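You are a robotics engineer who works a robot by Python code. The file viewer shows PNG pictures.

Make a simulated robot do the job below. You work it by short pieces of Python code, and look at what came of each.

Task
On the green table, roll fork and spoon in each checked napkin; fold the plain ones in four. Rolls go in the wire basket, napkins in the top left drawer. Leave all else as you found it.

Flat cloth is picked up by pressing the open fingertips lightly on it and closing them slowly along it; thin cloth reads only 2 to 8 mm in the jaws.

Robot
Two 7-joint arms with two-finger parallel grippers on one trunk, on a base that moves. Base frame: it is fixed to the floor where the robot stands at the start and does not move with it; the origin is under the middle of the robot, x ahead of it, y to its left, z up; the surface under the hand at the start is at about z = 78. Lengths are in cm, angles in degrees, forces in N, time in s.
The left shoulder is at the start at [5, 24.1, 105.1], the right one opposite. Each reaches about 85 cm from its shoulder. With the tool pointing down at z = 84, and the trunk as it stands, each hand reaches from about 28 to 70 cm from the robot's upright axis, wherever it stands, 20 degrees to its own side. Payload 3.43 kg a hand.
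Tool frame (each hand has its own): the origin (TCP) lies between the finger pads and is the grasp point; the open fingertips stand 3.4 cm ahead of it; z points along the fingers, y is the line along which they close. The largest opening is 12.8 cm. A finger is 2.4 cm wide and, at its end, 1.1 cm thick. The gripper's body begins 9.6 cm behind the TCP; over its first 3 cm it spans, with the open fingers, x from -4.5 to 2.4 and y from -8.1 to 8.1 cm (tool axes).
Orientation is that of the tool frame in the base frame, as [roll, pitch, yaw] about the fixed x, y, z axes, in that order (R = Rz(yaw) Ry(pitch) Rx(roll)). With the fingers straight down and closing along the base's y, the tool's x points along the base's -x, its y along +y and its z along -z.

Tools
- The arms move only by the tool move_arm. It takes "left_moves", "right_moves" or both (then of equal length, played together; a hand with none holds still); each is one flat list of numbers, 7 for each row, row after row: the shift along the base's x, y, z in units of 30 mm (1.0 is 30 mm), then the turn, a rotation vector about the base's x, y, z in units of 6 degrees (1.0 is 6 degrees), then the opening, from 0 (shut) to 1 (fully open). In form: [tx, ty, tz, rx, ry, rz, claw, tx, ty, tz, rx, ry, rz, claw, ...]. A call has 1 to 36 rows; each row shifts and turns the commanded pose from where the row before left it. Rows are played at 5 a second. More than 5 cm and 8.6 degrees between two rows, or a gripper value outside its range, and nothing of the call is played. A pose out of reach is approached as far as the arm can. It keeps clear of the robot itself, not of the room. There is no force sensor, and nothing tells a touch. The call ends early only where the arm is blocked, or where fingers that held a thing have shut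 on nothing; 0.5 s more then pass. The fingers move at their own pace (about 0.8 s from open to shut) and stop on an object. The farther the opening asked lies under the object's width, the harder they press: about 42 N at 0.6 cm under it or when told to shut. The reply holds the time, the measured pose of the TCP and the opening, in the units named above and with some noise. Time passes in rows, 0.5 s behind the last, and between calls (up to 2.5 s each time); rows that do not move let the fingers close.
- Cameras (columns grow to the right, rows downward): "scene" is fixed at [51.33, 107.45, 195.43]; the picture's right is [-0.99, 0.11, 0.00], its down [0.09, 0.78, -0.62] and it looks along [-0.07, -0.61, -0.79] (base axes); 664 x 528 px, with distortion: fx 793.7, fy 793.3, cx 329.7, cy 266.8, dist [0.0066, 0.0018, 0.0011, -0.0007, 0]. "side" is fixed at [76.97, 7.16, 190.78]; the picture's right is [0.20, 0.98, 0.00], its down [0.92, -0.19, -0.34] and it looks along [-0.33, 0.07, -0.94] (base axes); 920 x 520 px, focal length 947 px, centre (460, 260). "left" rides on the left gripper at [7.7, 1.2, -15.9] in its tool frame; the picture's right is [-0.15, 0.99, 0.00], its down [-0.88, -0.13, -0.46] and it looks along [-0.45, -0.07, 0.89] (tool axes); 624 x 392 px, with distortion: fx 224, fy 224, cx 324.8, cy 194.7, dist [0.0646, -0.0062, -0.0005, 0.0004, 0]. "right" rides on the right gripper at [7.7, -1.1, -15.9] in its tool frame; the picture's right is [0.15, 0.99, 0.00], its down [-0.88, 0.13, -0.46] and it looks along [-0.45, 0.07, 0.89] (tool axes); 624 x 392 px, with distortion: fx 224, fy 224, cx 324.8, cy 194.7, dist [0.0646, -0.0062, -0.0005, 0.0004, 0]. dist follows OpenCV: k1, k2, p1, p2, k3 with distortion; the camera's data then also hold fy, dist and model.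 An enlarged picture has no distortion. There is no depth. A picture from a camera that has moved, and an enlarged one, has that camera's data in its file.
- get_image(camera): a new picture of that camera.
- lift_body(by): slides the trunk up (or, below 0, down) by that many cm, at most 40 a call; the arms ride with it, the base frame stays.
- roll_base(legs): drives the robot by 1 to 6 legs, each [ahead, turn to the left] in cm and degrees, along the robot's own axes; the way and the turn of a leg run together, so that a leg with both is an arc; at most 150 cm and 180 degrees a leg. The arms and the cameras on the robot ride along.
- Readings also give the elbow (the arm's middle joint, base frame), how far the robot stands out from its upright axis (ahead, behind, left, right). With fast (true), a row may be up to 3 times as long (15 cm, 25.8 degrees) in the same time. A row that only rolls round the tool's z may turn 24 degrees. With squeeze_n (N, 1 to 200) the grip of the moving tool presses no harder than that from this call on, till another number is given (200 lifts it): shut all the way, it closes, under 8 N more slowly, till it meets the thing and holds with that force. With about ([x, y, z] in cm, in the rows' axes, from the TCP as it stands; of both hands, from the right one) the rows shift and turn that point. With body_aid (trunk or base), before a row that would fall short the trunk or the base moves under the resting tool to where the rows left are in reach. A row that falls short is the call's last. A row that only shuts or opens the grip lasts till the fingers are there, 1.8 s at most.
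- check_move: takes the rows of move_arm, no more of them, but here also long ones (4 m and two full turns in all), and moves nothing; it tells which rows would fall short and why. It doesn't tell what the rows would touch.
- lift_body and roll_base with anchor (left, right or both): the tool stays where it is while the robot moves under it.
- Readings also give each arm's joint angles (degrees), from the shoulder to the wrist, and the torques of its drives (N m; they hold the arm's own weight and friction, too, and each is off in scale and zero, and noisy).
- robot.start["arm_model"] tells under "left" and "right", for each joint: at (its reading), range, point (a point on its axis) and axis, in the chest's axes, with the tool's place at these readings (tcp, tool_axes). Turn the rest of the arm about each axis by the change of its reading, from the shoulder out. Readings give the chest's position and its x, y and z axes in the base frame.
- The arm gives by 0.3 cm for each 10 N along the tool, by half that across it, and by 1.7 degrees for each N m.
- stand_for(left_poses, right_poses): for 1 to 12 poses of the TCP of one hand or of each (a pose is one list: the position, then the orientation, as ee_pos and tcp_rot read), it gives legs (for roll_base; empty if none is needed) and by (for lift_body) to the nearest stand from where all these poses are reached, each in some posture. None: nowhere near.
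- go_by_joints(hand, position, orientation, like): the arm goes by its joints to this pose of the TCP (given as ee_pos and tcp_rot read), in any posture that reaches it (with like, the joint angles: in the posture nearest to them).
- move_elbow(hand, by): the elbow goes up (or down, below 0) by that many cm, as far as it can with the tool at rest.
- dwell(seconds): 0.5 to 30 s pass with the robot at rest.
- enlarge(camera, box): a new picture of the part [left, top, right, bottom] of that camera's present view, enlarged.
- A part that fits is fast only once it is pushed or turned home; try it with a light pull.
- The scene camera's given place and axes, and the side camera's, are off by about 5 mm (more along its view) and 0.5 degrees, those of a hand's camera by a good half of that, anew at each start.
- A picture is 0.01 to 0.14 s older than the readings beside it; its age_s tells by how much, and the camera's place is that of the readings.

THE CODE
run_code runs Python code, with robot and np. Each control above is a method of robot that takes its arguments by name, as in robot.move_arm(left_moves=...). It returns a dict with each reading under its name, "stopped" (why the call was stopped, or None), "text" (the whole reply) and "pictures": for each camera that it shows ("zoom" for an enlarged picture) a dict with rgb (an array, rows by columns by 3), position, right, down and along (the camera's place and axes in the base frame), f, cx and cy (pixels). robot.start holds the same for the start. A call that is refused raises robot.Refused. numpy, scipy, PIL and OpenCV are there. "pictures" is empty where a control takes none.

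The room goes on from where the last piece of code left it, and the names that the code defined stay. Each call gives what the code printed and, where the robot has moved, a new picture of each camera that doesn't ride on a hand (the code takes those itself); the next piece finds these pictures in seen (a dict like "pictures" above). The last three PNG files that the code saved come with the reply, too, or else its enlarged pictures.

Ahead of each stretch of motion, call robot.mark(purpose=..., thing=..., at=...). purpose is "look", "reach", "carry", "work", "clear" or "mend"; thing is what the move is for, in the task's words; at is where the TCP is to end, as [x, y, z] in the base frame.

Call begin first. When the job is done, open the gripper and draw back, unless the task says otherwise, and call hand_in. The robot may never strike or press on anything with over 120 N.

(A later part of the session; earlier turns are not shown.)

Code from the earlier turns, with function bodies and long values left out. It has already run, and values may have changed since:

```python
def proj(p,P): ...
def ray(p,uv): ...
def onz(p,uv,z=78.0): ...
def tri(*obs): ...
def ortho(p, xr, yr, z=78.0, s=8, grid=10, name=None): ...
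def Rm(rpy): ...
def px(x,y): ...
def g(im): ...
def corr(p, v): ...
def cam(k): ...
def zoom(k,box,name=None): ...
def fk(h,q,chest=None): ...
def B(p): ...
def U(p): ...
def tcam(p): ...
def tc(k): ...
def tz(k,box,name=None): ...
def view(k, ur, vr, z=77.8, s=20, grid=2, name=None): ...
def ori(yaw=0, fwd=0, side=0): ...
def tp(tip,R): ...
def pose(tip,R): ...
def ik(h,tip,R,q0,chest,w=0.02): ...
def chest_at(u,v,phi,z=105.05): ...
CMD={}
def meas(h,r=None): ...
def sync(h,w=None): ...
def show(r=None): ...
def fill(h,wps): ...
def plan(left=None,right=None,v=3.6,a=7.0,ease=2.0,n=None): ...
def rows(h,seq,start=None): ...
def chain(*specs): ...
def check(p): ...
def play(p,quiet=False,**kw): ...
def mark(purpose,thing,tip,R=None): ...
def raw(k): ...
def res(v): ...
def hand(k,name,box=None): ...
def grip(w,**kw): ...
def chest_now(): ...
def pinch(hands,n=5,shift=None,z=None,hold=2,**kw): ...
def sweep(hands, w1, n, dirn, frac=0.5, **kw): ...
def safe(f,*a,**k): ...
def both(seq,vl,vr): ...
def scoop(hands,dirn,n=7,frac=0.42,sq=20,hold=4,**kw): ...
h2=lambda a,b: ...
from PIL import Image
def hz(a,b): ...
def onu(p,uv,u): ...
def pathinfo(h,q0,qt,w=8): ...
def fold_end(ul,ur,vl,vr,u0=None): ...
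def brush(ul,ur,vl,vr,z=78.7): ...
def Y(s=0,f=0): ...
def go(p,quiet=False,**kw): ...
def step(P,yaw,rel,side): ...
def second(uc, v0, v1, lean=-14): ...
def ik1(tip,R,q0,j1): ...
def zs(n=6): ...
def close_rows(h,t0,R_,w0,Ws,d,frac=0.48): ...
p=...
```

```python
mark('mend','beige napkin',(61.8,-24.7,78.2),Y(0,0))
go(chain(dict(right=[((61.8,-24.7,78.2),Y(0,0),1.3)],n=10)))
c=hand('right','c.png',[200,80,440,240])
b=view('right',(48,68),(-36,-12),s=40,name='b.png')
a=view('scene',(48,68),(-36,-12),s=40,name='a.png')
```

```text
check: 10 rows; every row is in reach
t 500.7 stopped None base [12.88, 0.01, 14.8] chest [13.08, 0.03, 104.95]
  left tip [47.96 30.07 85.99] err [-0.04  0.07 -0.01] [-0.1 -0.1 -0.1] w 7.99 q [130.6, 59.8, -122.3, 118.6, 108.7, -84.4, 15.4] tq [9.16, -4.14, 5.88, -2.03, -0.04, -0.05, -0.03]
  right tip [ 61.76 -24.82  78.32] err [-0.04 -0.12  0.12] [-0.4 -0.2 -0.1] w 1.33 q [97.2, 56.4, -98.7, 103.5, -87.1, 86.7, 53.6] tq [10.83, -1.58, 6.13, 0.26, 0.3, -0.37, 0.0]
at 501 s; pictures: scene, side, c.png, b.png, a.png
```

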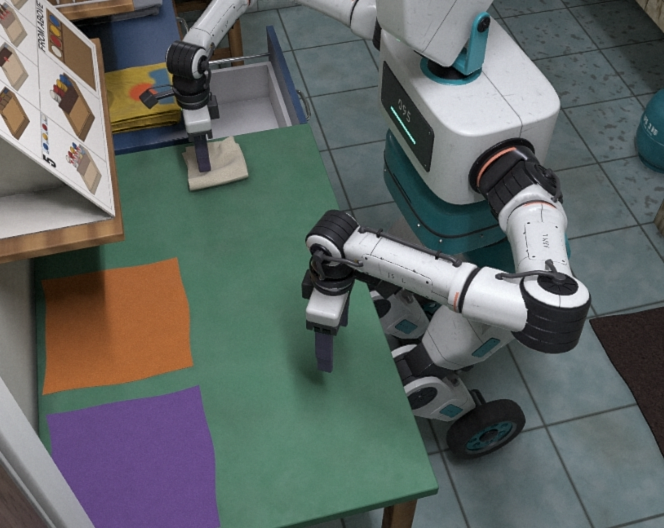

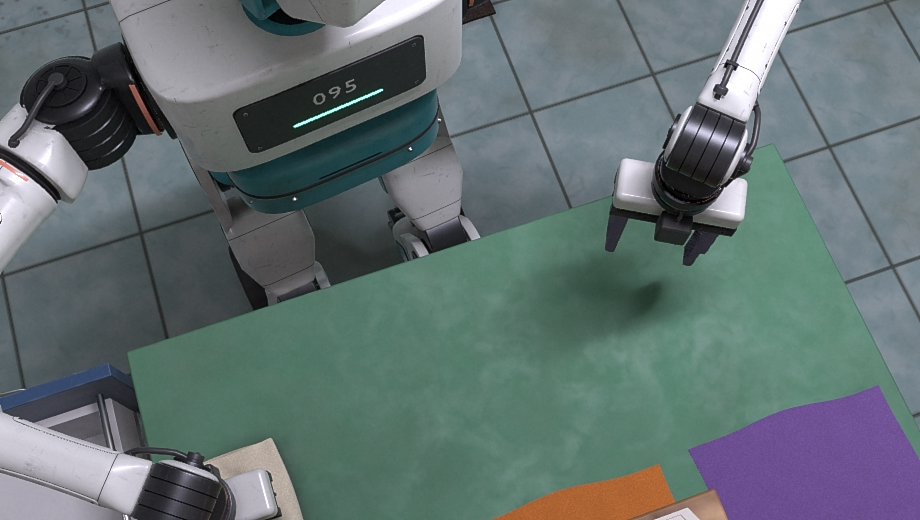

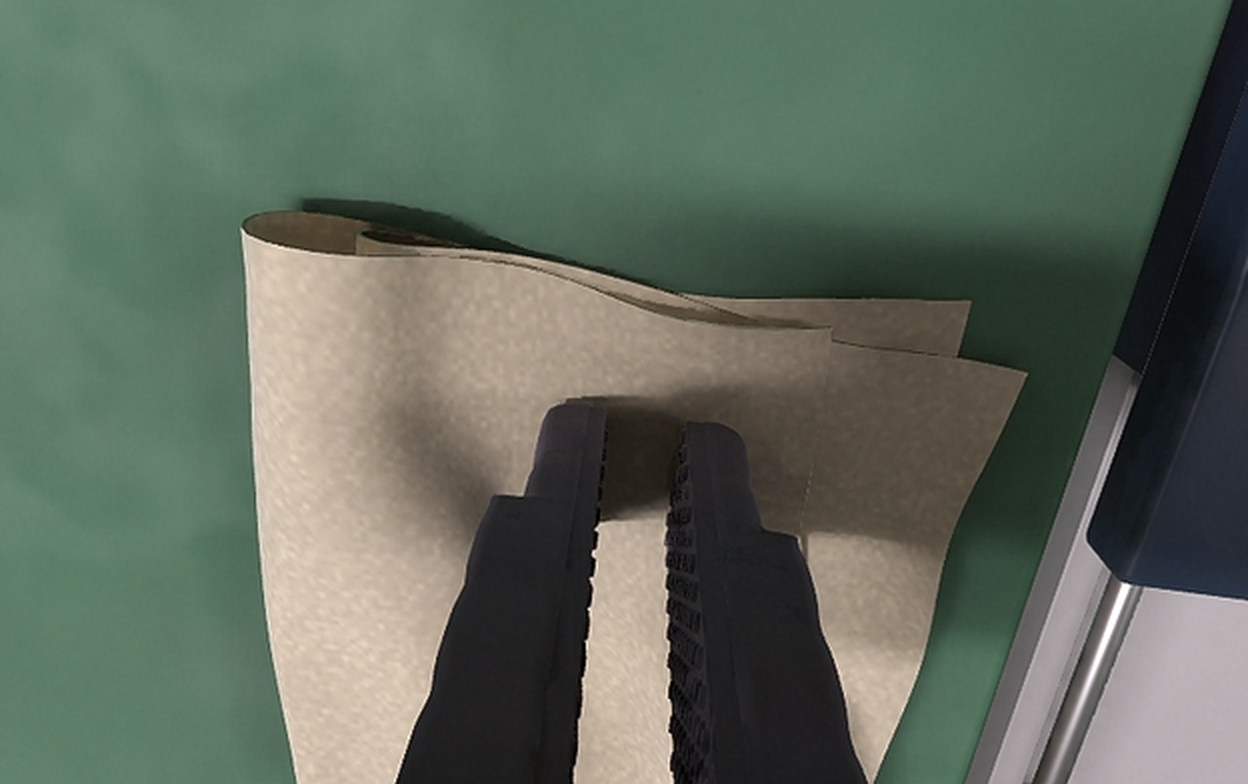

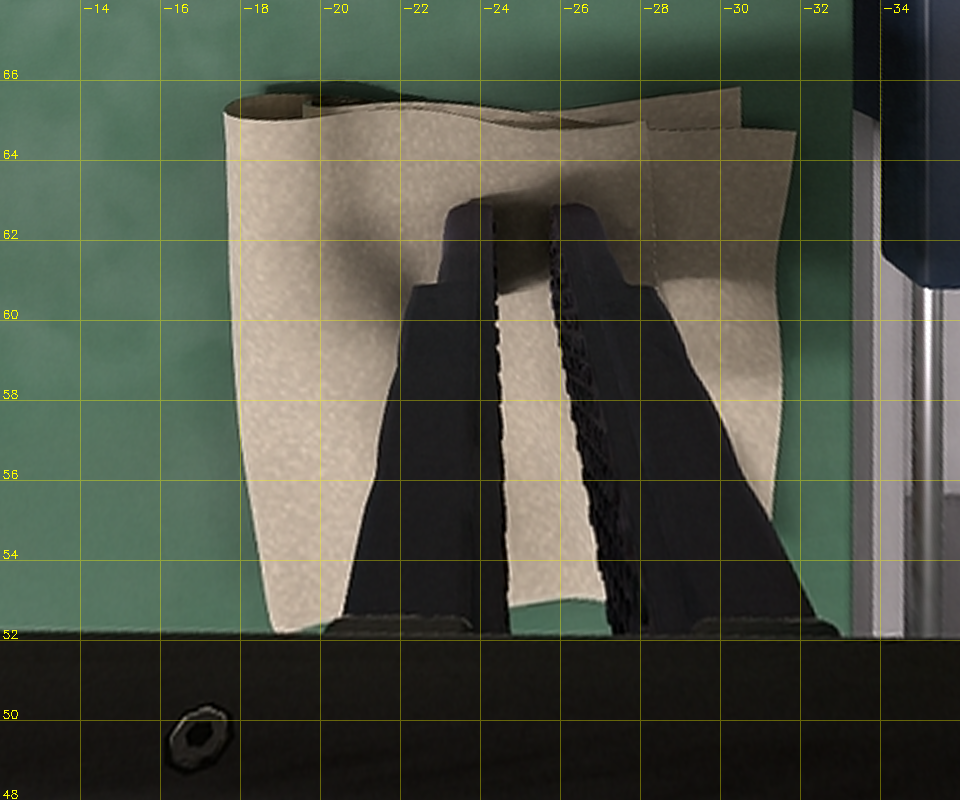

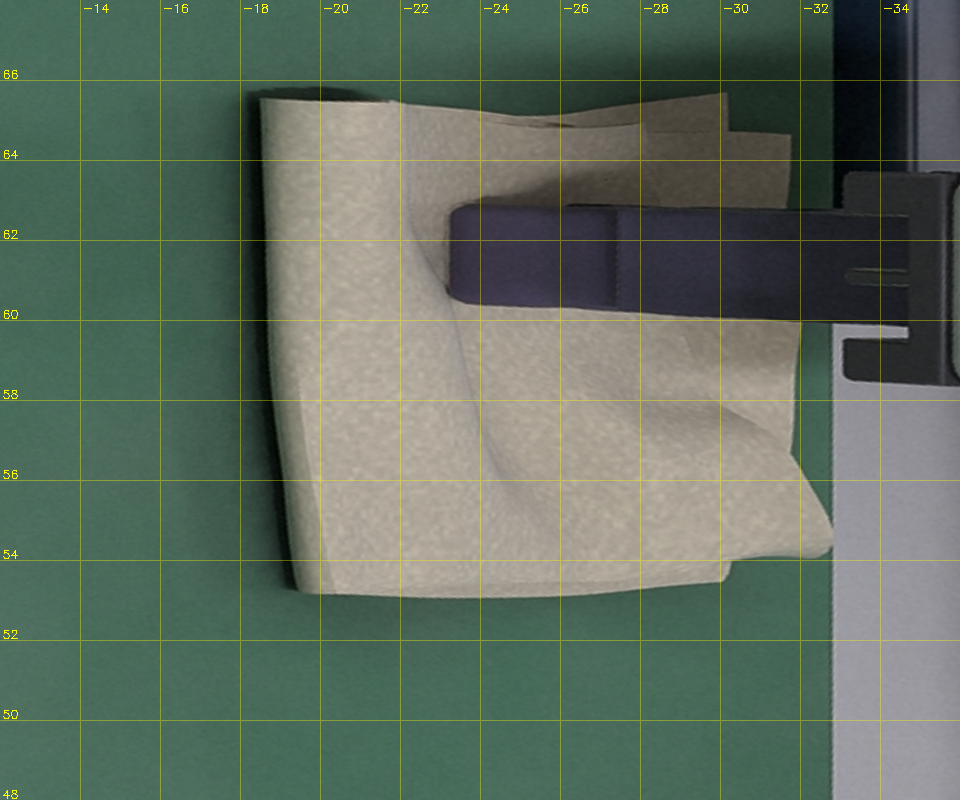

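```python
mark('mend','beige napkin',(61.3,-22.5,78.8),Y(0,0))
p=chain(dict(right=[((61.8,-24.4,80.4),Y(0,0),1.3),((61.5,-19.5,81.2),Y(0,0),1.3),((61.3,-16.3,80.2),Y(0,0),1.3),((61.3,-16.0,79.1),Y(0,0),1.3)],v=2.2),
        dict(right=[((61.3,-18.5,79.0),Y(0,0),1.3),((61.3,-21.5,78.85),Y(0,0),1.3)],n=10))
go(p)
c=hand('right','c.png',[240,80,480,240])
b=view('right',(48,68),(-36,-12),s=40,name='b.png')
a=view('scene',(48,68),(-36,-12),s=40,name='a.png')
```

```text
check: 18 rows; every row is in reach
t 504.5 stopped None base [12.88, 0.01, 14.8] chest [13.09, 0.03, 105.01]
  left tip [47.96 30.07 85.99] err [-0.04  0.07 -0.01] [-0.1 -0.1 -0.1] w 7.99 q [130.5, 59.9, -122.3, 118.7, 108.7, -84.3, 15.4] tq [9.38, -4.61, 5.99, -1.93, -0.07, -0.05, -0.02]
  right tip [ 61.2  -21.57  78.82] err [-0.1  -0.07 -0.03] [-0.2 -0.1 -0.1] w 1.33 q [97.1, 52.4, -97.7, 104.4, -86.5, 87.0, 58.5] tq [12.26, -0.18, 6.65, -0.28, -0.05, 0.06, -0.04]
at 505 s; pictures: scene, side, c.png, b.png, a.png
```

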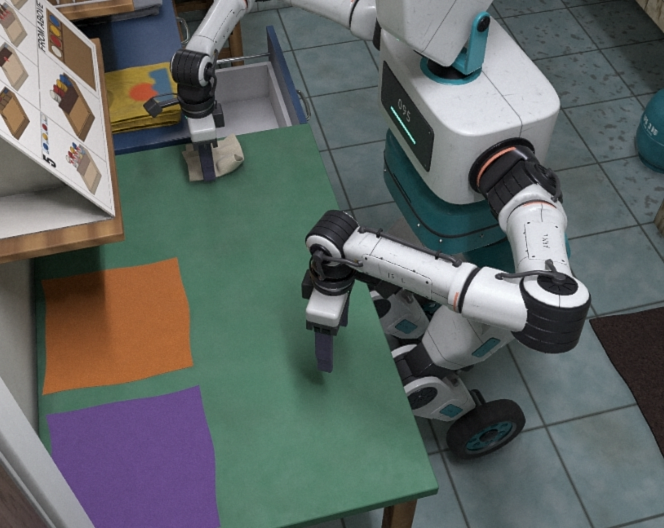

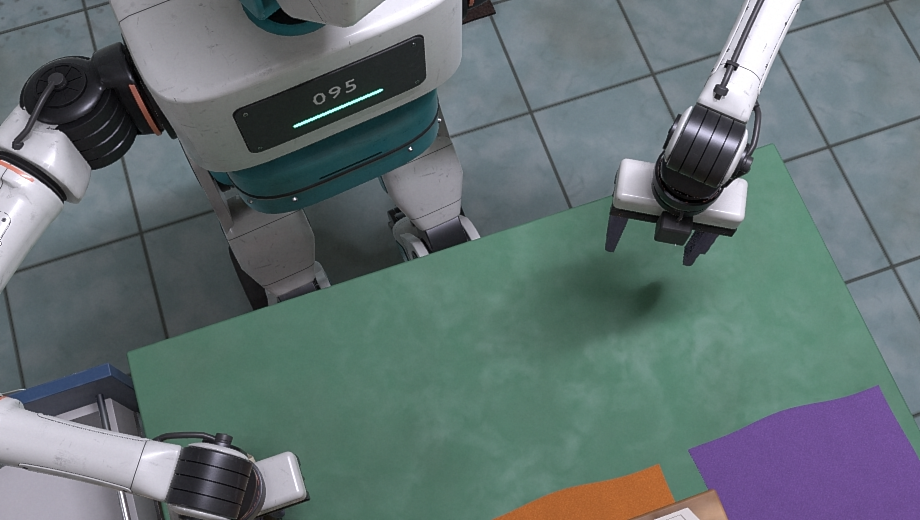

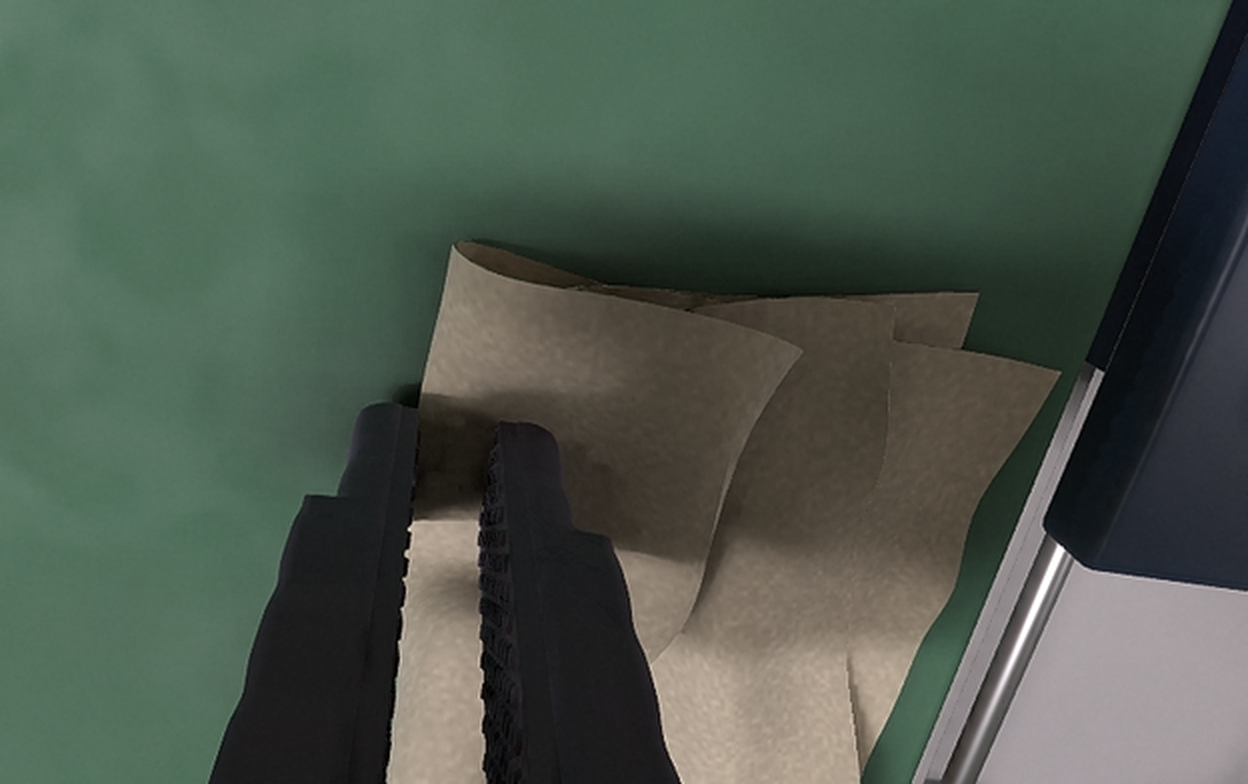

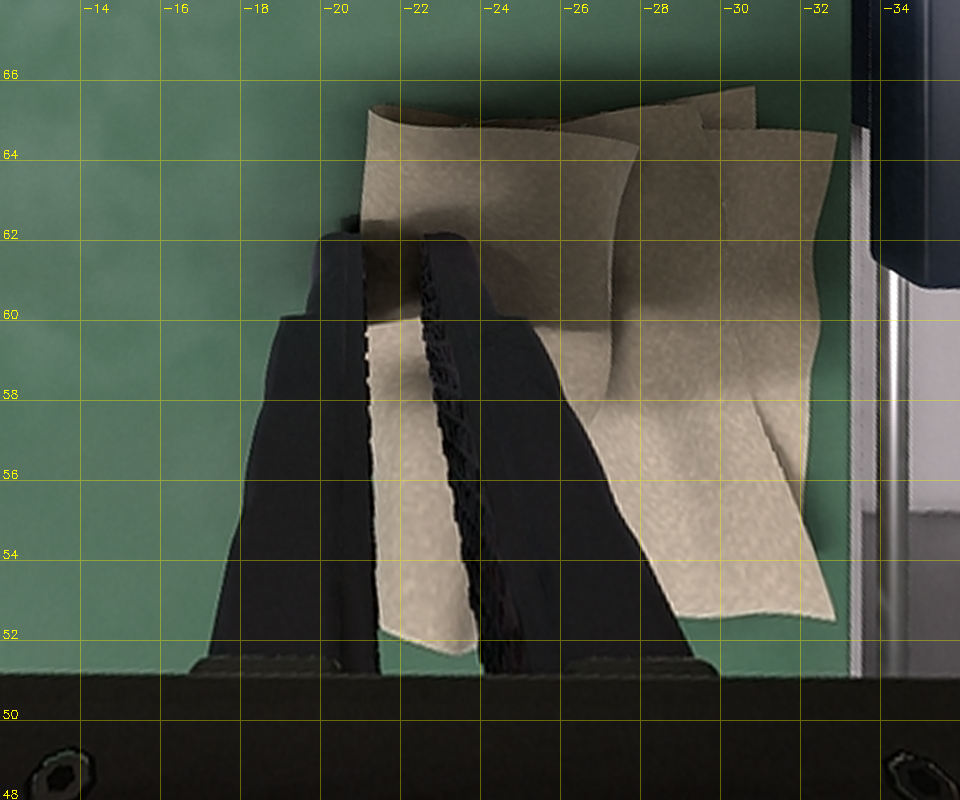

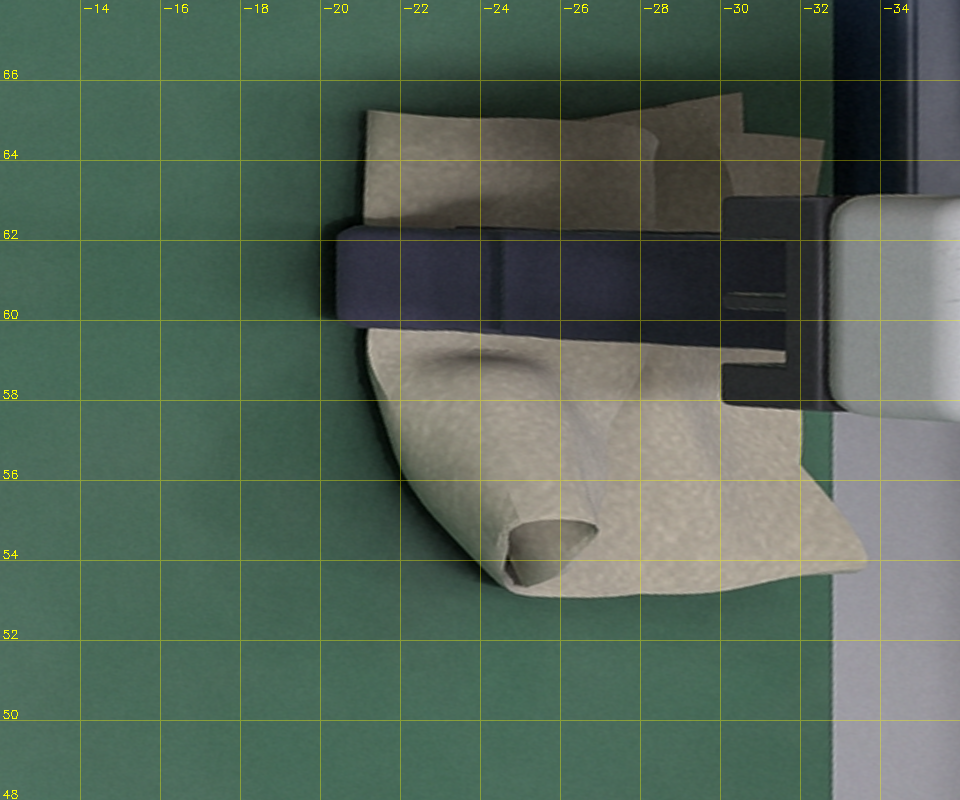

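```python
mark('mend','beige napkin',(61.3,-15,81),Y(0,0))
p=chain(dict(right=[((61.3,-18.5,78.85),Y(0,0),1.3),((61.3,-15.5,78.95),Y(0,0),1.3),((61.3,-14.5,81),Y(0,0),1.3)],n=13))
go(p)
c=hand('right','c.png',[280,80,520,240])
b=view('right',(48,68),(-36,-12),s=40,name='b.png')
a=view('scene',(48,68),(-36,-12),s=40,name='a.png')
```

```text
check: 13 rows; every row is in reach
t 507.4 stopped None base [12.88, 0.01, 14.8] chest [13.1, 0.03, 105.08]
  left tip [47.97 30.06 85.98] err [-0.03  0.06 -0.02] [-0.1 -0.1 -0.1] w 7.99 q [130.4, 59.8, -122.4, 118.7, 108.6, -84.3, 15.4] tq [9.17, -4.07, 6.11, -1.68, -0.04, -0.04, -0.04]
  right tip [ 61.23 -14.53  80.99] err [-0.07 -0.03 -0.01] [-0.2 -0.1 -0.2] w 1.33 q [98.8, 41.1, -96.2, 101.0, -83.8, 88.5, 66.3] tq [13.63, -1.14, 6.86, -0.61, 0.0, 0.04, 0.02]
at 507 s; pictures: scene, side, c.png, b.png, a.png
```

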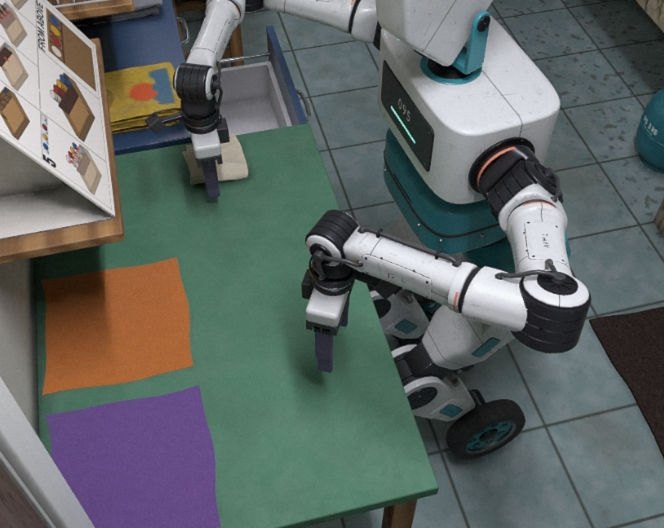

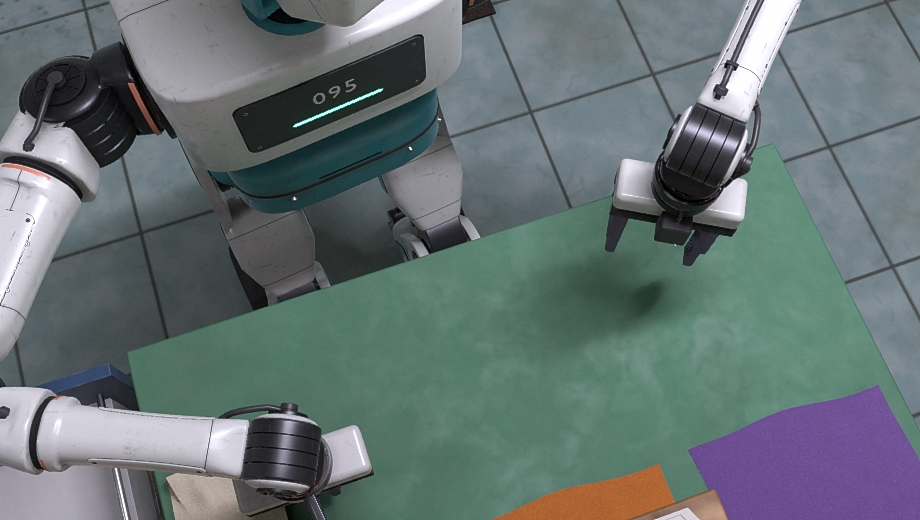

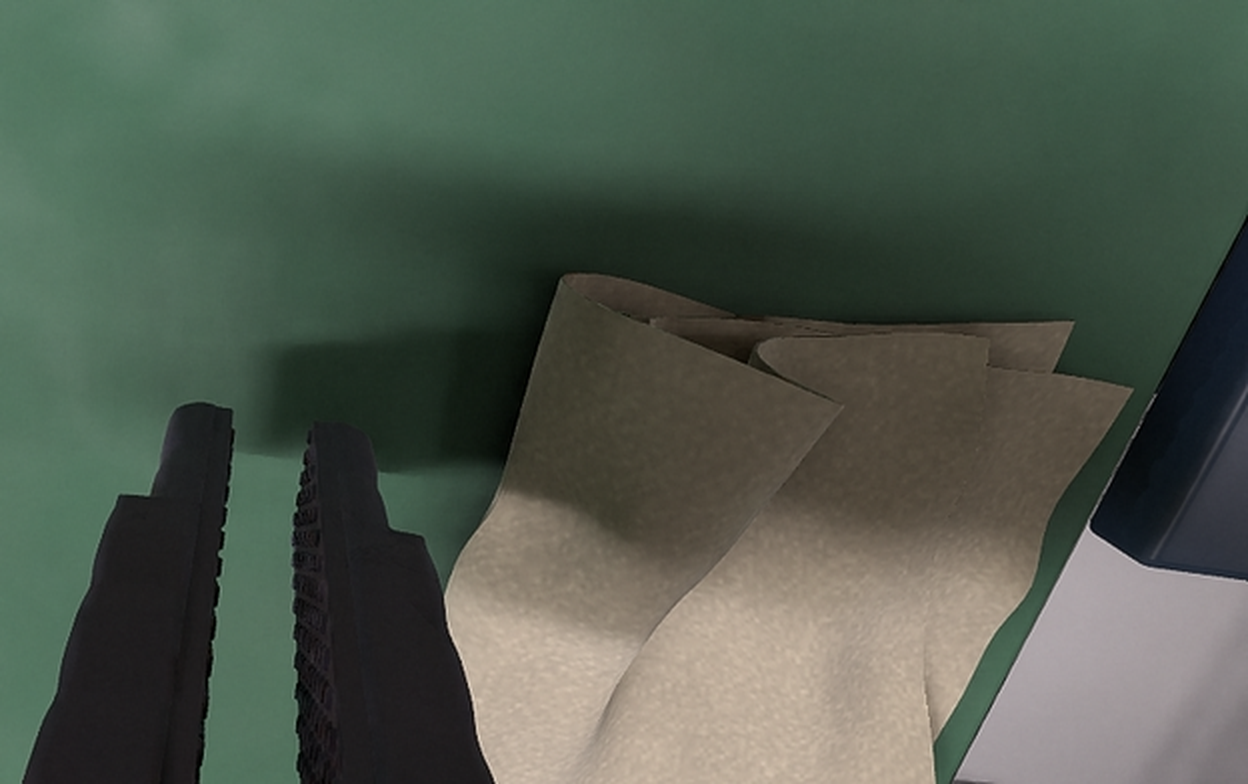

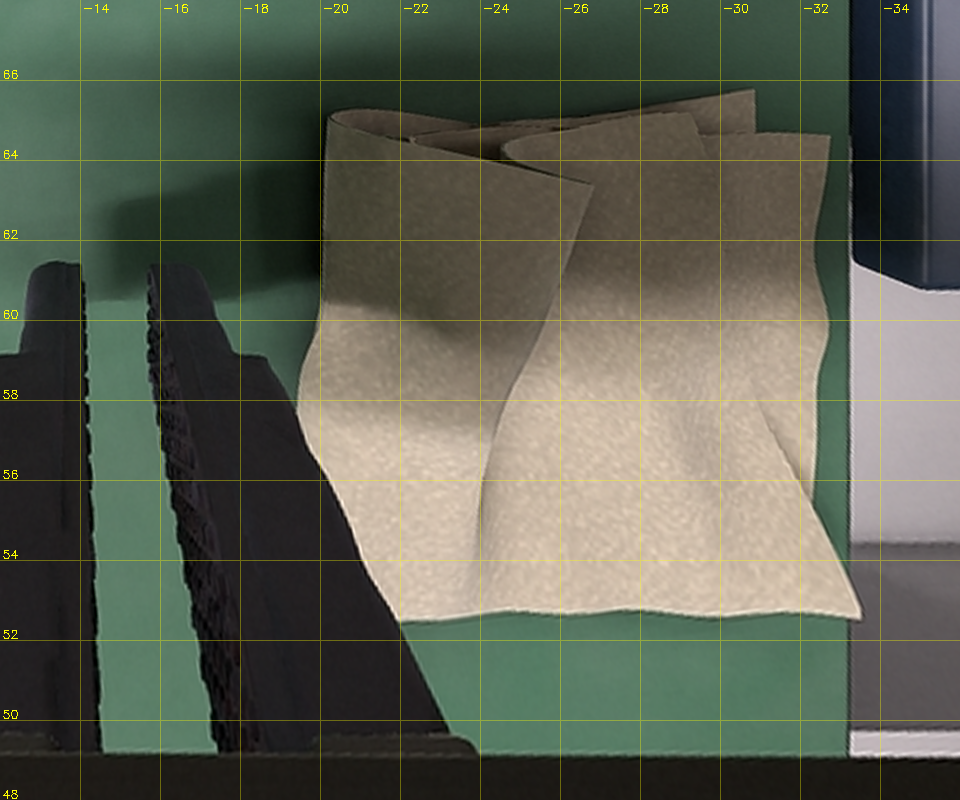

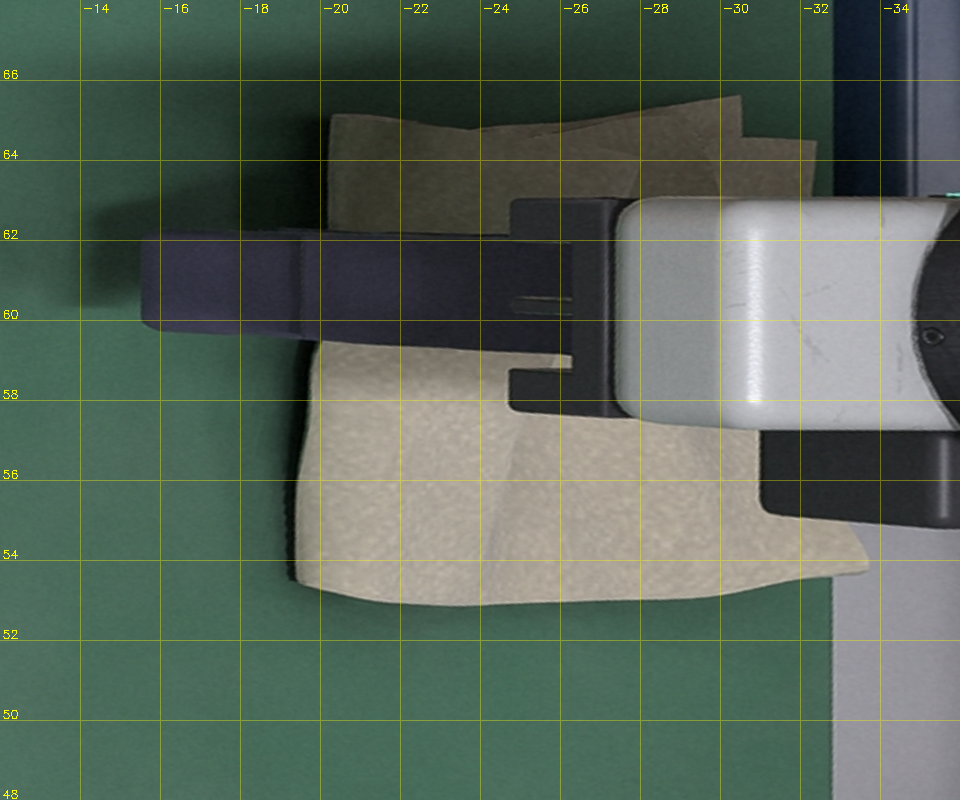

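```python
mark('mend','beige napkin',(62.6,-32.4,78.25),Y(-3,0))
p=chain(dict(right=[((61.8,-20,83),Y(0,0),1.3),((62.6,-28.6,82),Y(-3,0),1.3),((62.6,-29.3,79.2),Y(-3,0),1.3)],v=2.6),
        dict(right=[((62.6,-29.3,78.33),Y(-3,0),1.3)],n=3))
go(p)
c=hand('right','c.png',[200,80,440,240])
go(chain(dict(right=[((62.6,-30.9,78.31),Y(-3,0),1.3)],n=5)))
c=hand('right','a.png',[200,80,440,240])
b=view('right',(48,68),(-36,-12),s=40,name='b.png')
```

```text
check: 12 rows; every row is in reach
t 510.1 stopped None base [12.88, 0.01, 14.8] chest [13.08, 0.03, 104.99]
  left tip [47.96 30.07 86.  ] err [-0.04  0.07  0.  ] [-0.1 -0.1 -0.1] w 7.99 q [130.5, 59.8, -122.3, 118.6, 108.7, -84.4, 15.4] tq [9.04, -4.45, 6.04, -1.96, -0.04, 0.0, 0.02]
  right tip [ 62.51 -29.41  78.43] err [-0.09 -0.11  0.1 ] [-0.2  0.2 -0.1] w 1.33 q [98.1, 59.5, -99.8, 100.9, -88.5, 89.0, 47.8] tq [10.44, -0.81, 6.27, 0.33, 0.0, -0.05, 0.02]
check: 5 rows; every row is in reach
t 511.5 stopped None base [12.88, 0.01, 14.8] chest [13.08, 0.04, 104.98]
  left tip [47.95 30.08 85.99] err [-0.05  0.08 -0.01] [-0.1 -0.1 -0.1] w 7.99 q [130.5, 59.8, -122.3, 118.6, 108.7, -84.4, 15.4] tq [9.1, -4.22, 6.24, -2.03, -0.05, -0.01, 0.02]
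  right tip [ 62.53 -30.93  78.41] err [-0.07 -0.03  0.1 ] [-0.1  0.2 -0.1] w 1.33 q [98.0, 61.5, -99.6, 100.5, -88.7, 89.1, 45.5] tq [10.35, -0.35, 5.89, -0.01, -0.31, 0.27, 0.01]
at 511 s; pictures: scene, side, c.png, a.png, b.png
```

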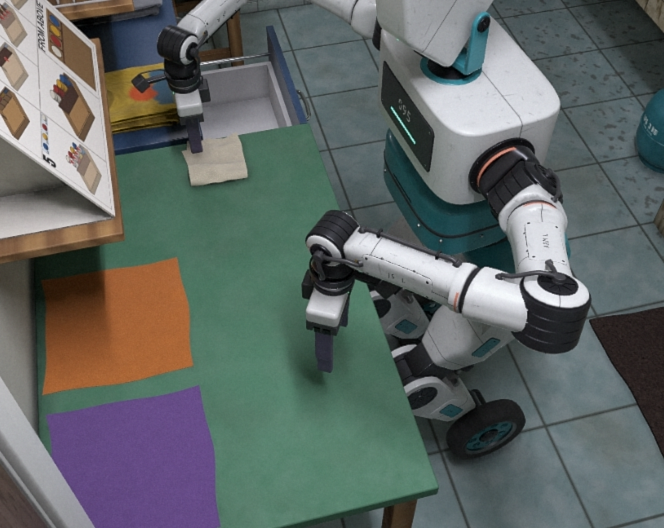

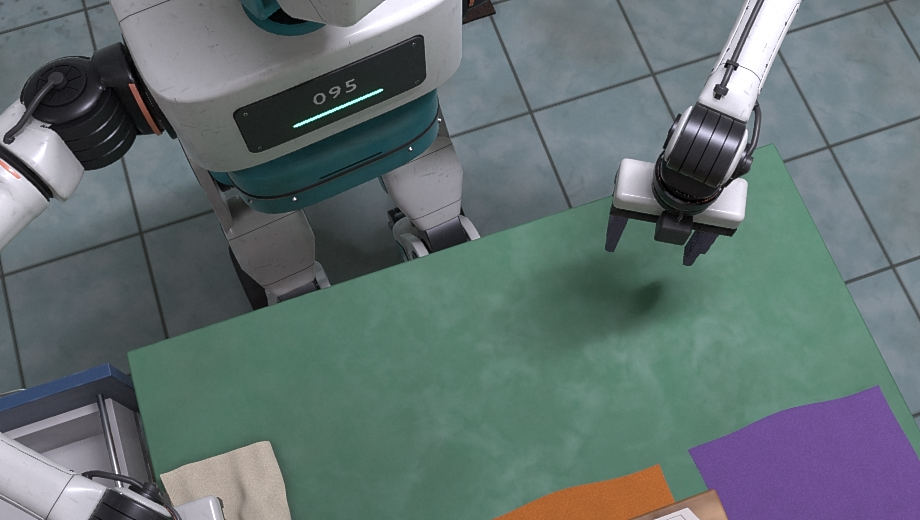

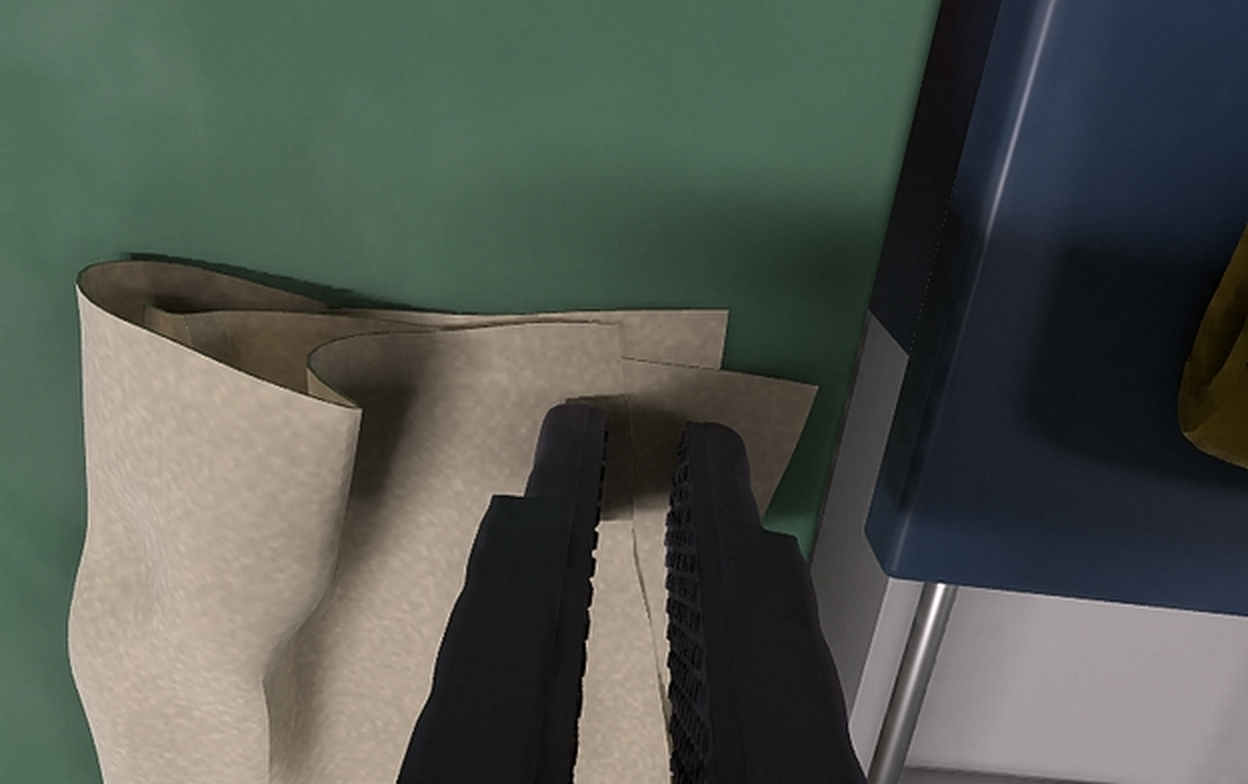

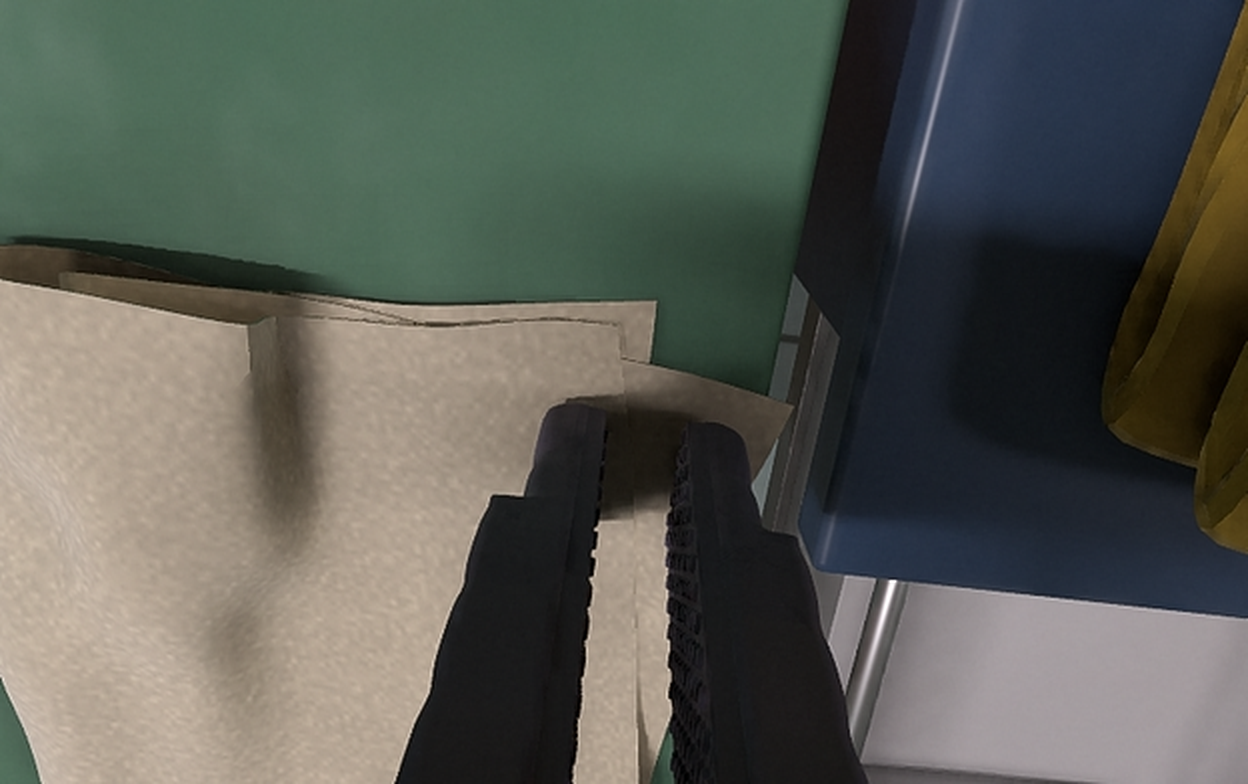

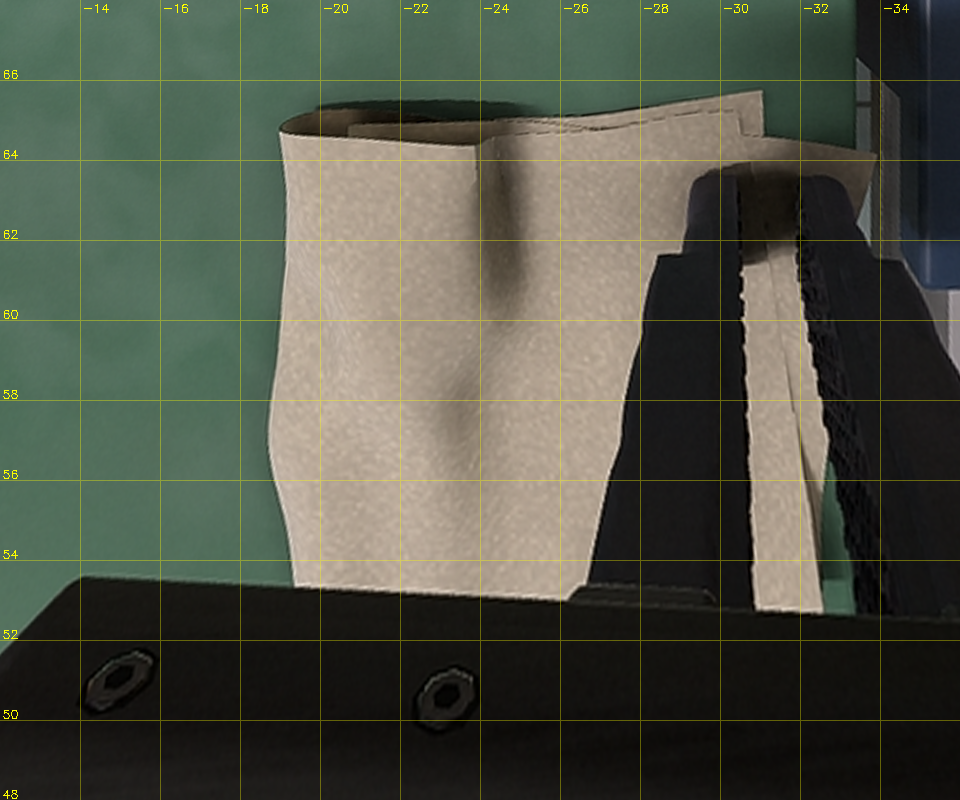

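```python
mark('mend','beige napkin',(62.5,-32.4,78.0),Y(4.3,0))
go(chain(dict(right=[((62.55,-30.9,78.9),Y(-3,0),1.3)],n=1),dict(right=[((62.5,-31.3,78.9),Y(4.3,0),2.5)],n=3),dict(right=[((62.5,-31.3,78.02),Y(4.3,0),2.5)],n=3)))
c=hand('right','c.png',[240,100,440,230])
t0=CMD['right'][0].copy()
p=close_rows('right',t0,Y(4.3,0),2.5,[2.1,1.7,1.3,0.9,0.5,0.5,0.5],(0,-1,0),frac=0.5)
play(p,squeeze_n=20)
c=hand('right','a.png',[240,100,440,230])
b=view('right',(48,68),(-36,-12),s=40,name='b.png')
```

```text
check: 7 rows; every row is in reach
t 513.0 stopped None base [12.87, 0.01, 14.8] chest [13.05, 0.04, 105.0]
  left tip [47.93 30.08 86.01] err [-0.07  0.08  0.01] [-0.1 -0.1 -0.1] w 7.99 q [130.5, 59.8, -122.3, 118.6, 108.7, -84.4, 15.4] tq [8.95, -4.5, 6.03, -1.87, -0.06, 0.01, 0.0]
  right tip [ 62.46 -31.36  78.27] err [-0.04 -0.06  0.25] [-0.2 -0.3 -0.2] w 2.52 q [96.2, 66.5, -97.6, 99.7, -84.9, 84.9, 39.8] tq [7.94, -1.49, 5.21, 0.42, -0.14, -0.46, 0.0]
STOPPED t: 515.3
left_ee_pos: [43.3, 36.44, 89.39]
left_tcp_rot: [180.0, 0.1, 157.9]
left_grip_width: 7.99
left_joint angles: [130.5, 59.8, -122.3, 118.6, 108.7, -84.4, 15.4]
left_joint torques: [9.31, -4.62, 6.09, -2.11, -0.05, -0.08, 0.0]
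left_elbow: [18.4, 53.2, 115.2]
right_ee_pos: [66.42, -23.55, 81.62]
right_tcp_rot: [-175.7, -0.2, 8.0]
right_grip_width: 0.4
right_joint angles: [96.1, 67.5, -97.3, 99.0, -84.7, 85.2, 37.8]
right_joint torques: [10.4, -1.57, 6.71, 0.03, 0.06, -0.1, 0.01]
right_elbow: [44.4, -45.5, 106.2]
right joints allow a turn about the tool's z of: [130.0, -210.0]
trunk travel left (down, up): [-22.1, 18.0]
robot x, y, heading: [12.88, 0.01, 14.8]
stands out: [55.0, 28.0, 57.0, 58.0]
chest position: [13.09, 0.02, 104.98]
chest axes: [[0.9671, 0.2543, 0.0001], [-0.2543, 0.9671, -0.0001], [-0.0001, 0.0, 1.0]]
stopped in row 7 (right hand): the held thing left the tool; the commanded pose is now the measured one
t 515.3 stopped stopped in row 7 (right hand): the held thing left the tool; the commanded pose is now the measured one base [12.88, 0.01, 14.8] chest [13.09, 0.02, 104.98]
  left tip [47.96 30.06 85.99] err [-0.04  0.06 -0.01] [-0.1 -0.1 -0.1] w 7.99 q [130.5, 59.8, -122.3, 118.6, 108.7, -84.4, 15.4] tq [9.31, -4.62, 6.09, -2.11, -0.05, -0.08, 0.0]
  right tip [ 62.51 -32.31  78.23] err [ 0.01 -0.01  0.21] [ 0.  -0.2 -0. ] w 0.4 q [96.1, 67.5, -97.3, 99.0, -84.7, 85.2, 37.8] tq [10.4, -1.57, 6.71, 0.03, 0.06, -0.1, 0.01]
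Traceback (most recent call last):
  File "code193", line 6, in <module>
    play(p,squeeze_n=20)
    ~~~~^^^^^^^^^^^^^^^^
  File "code14", line 67, in play
    if r['stopped']: print('STOPPED',r['text']); show(); raise RuntimeError('stopped')
                                                         ^^^^^^^^^^^^^^^^^^^^^^^^^^^^^
RuntimeError: stopped
at 515 s; pictures: scene, side, c.png
```

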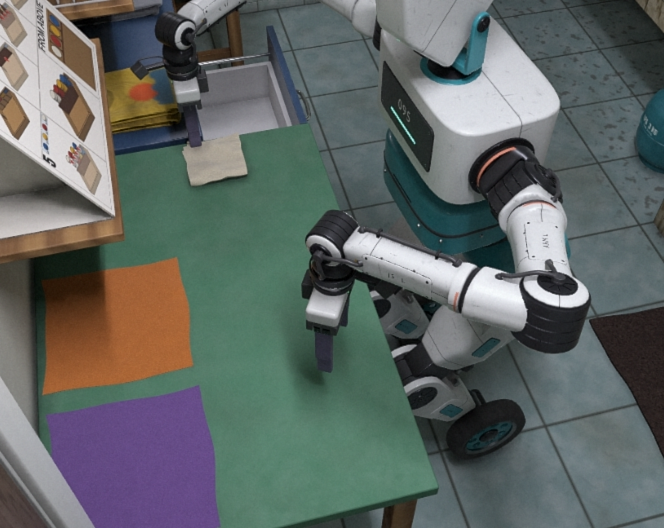

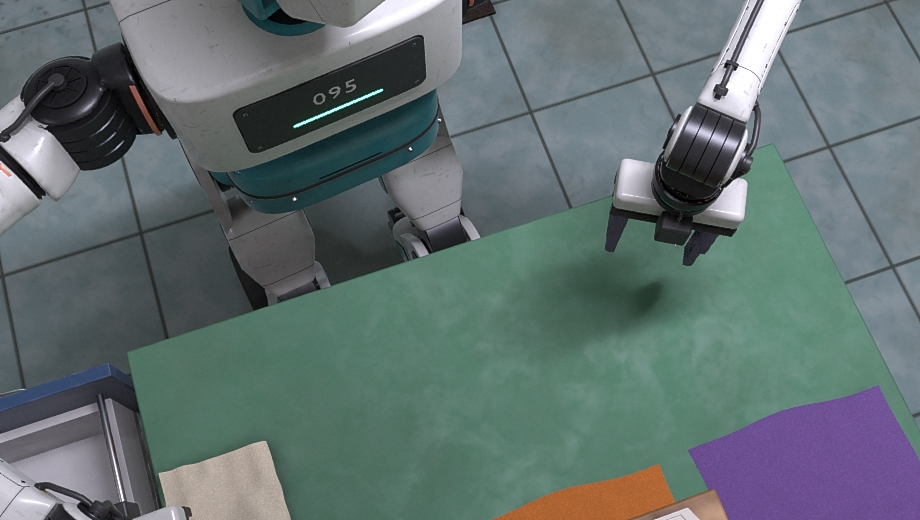

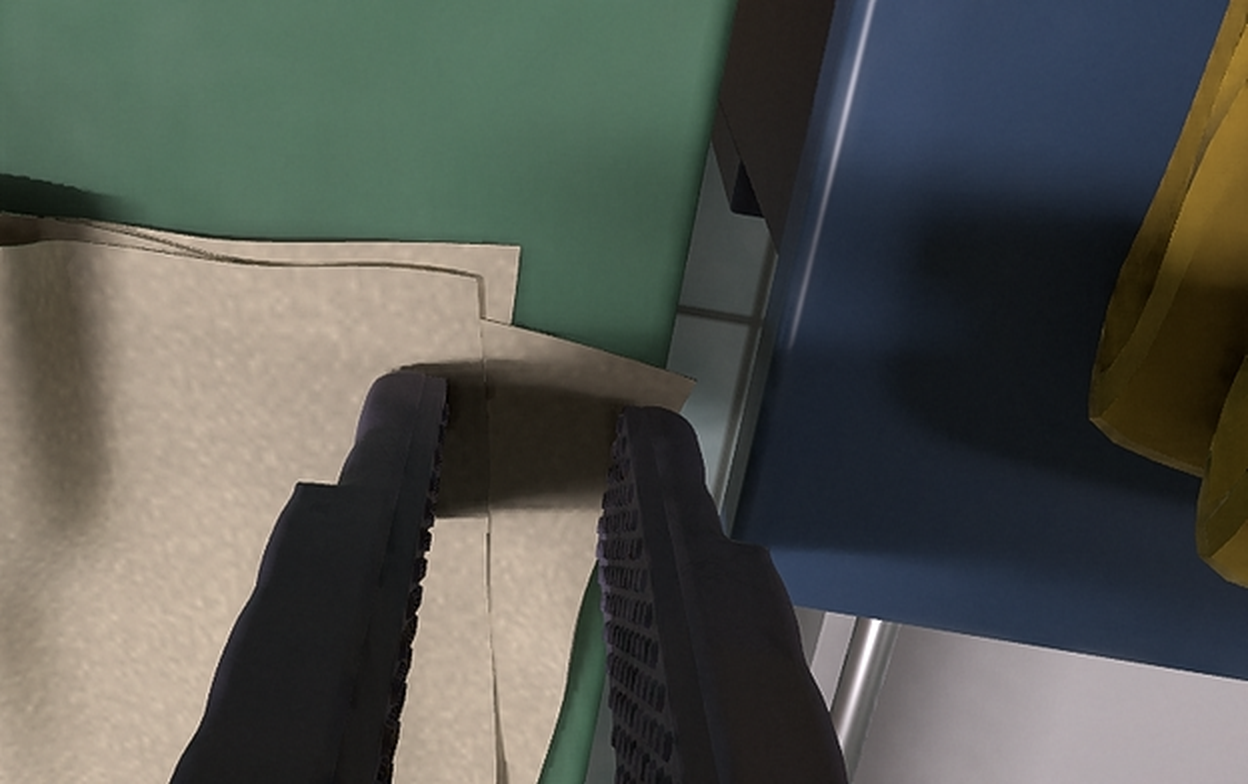

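```python
sync('right',0.5)
c=hand('right','a.png',[200,100,440,240])
b=view('right',(48,68),(-38,-14),s=40,name='b.png')
a=view('scene',(48,68),(-38,-14),s=40,name='c.png')
```

```text
at 515 s; pictures: a.png, b.png, c.png
```

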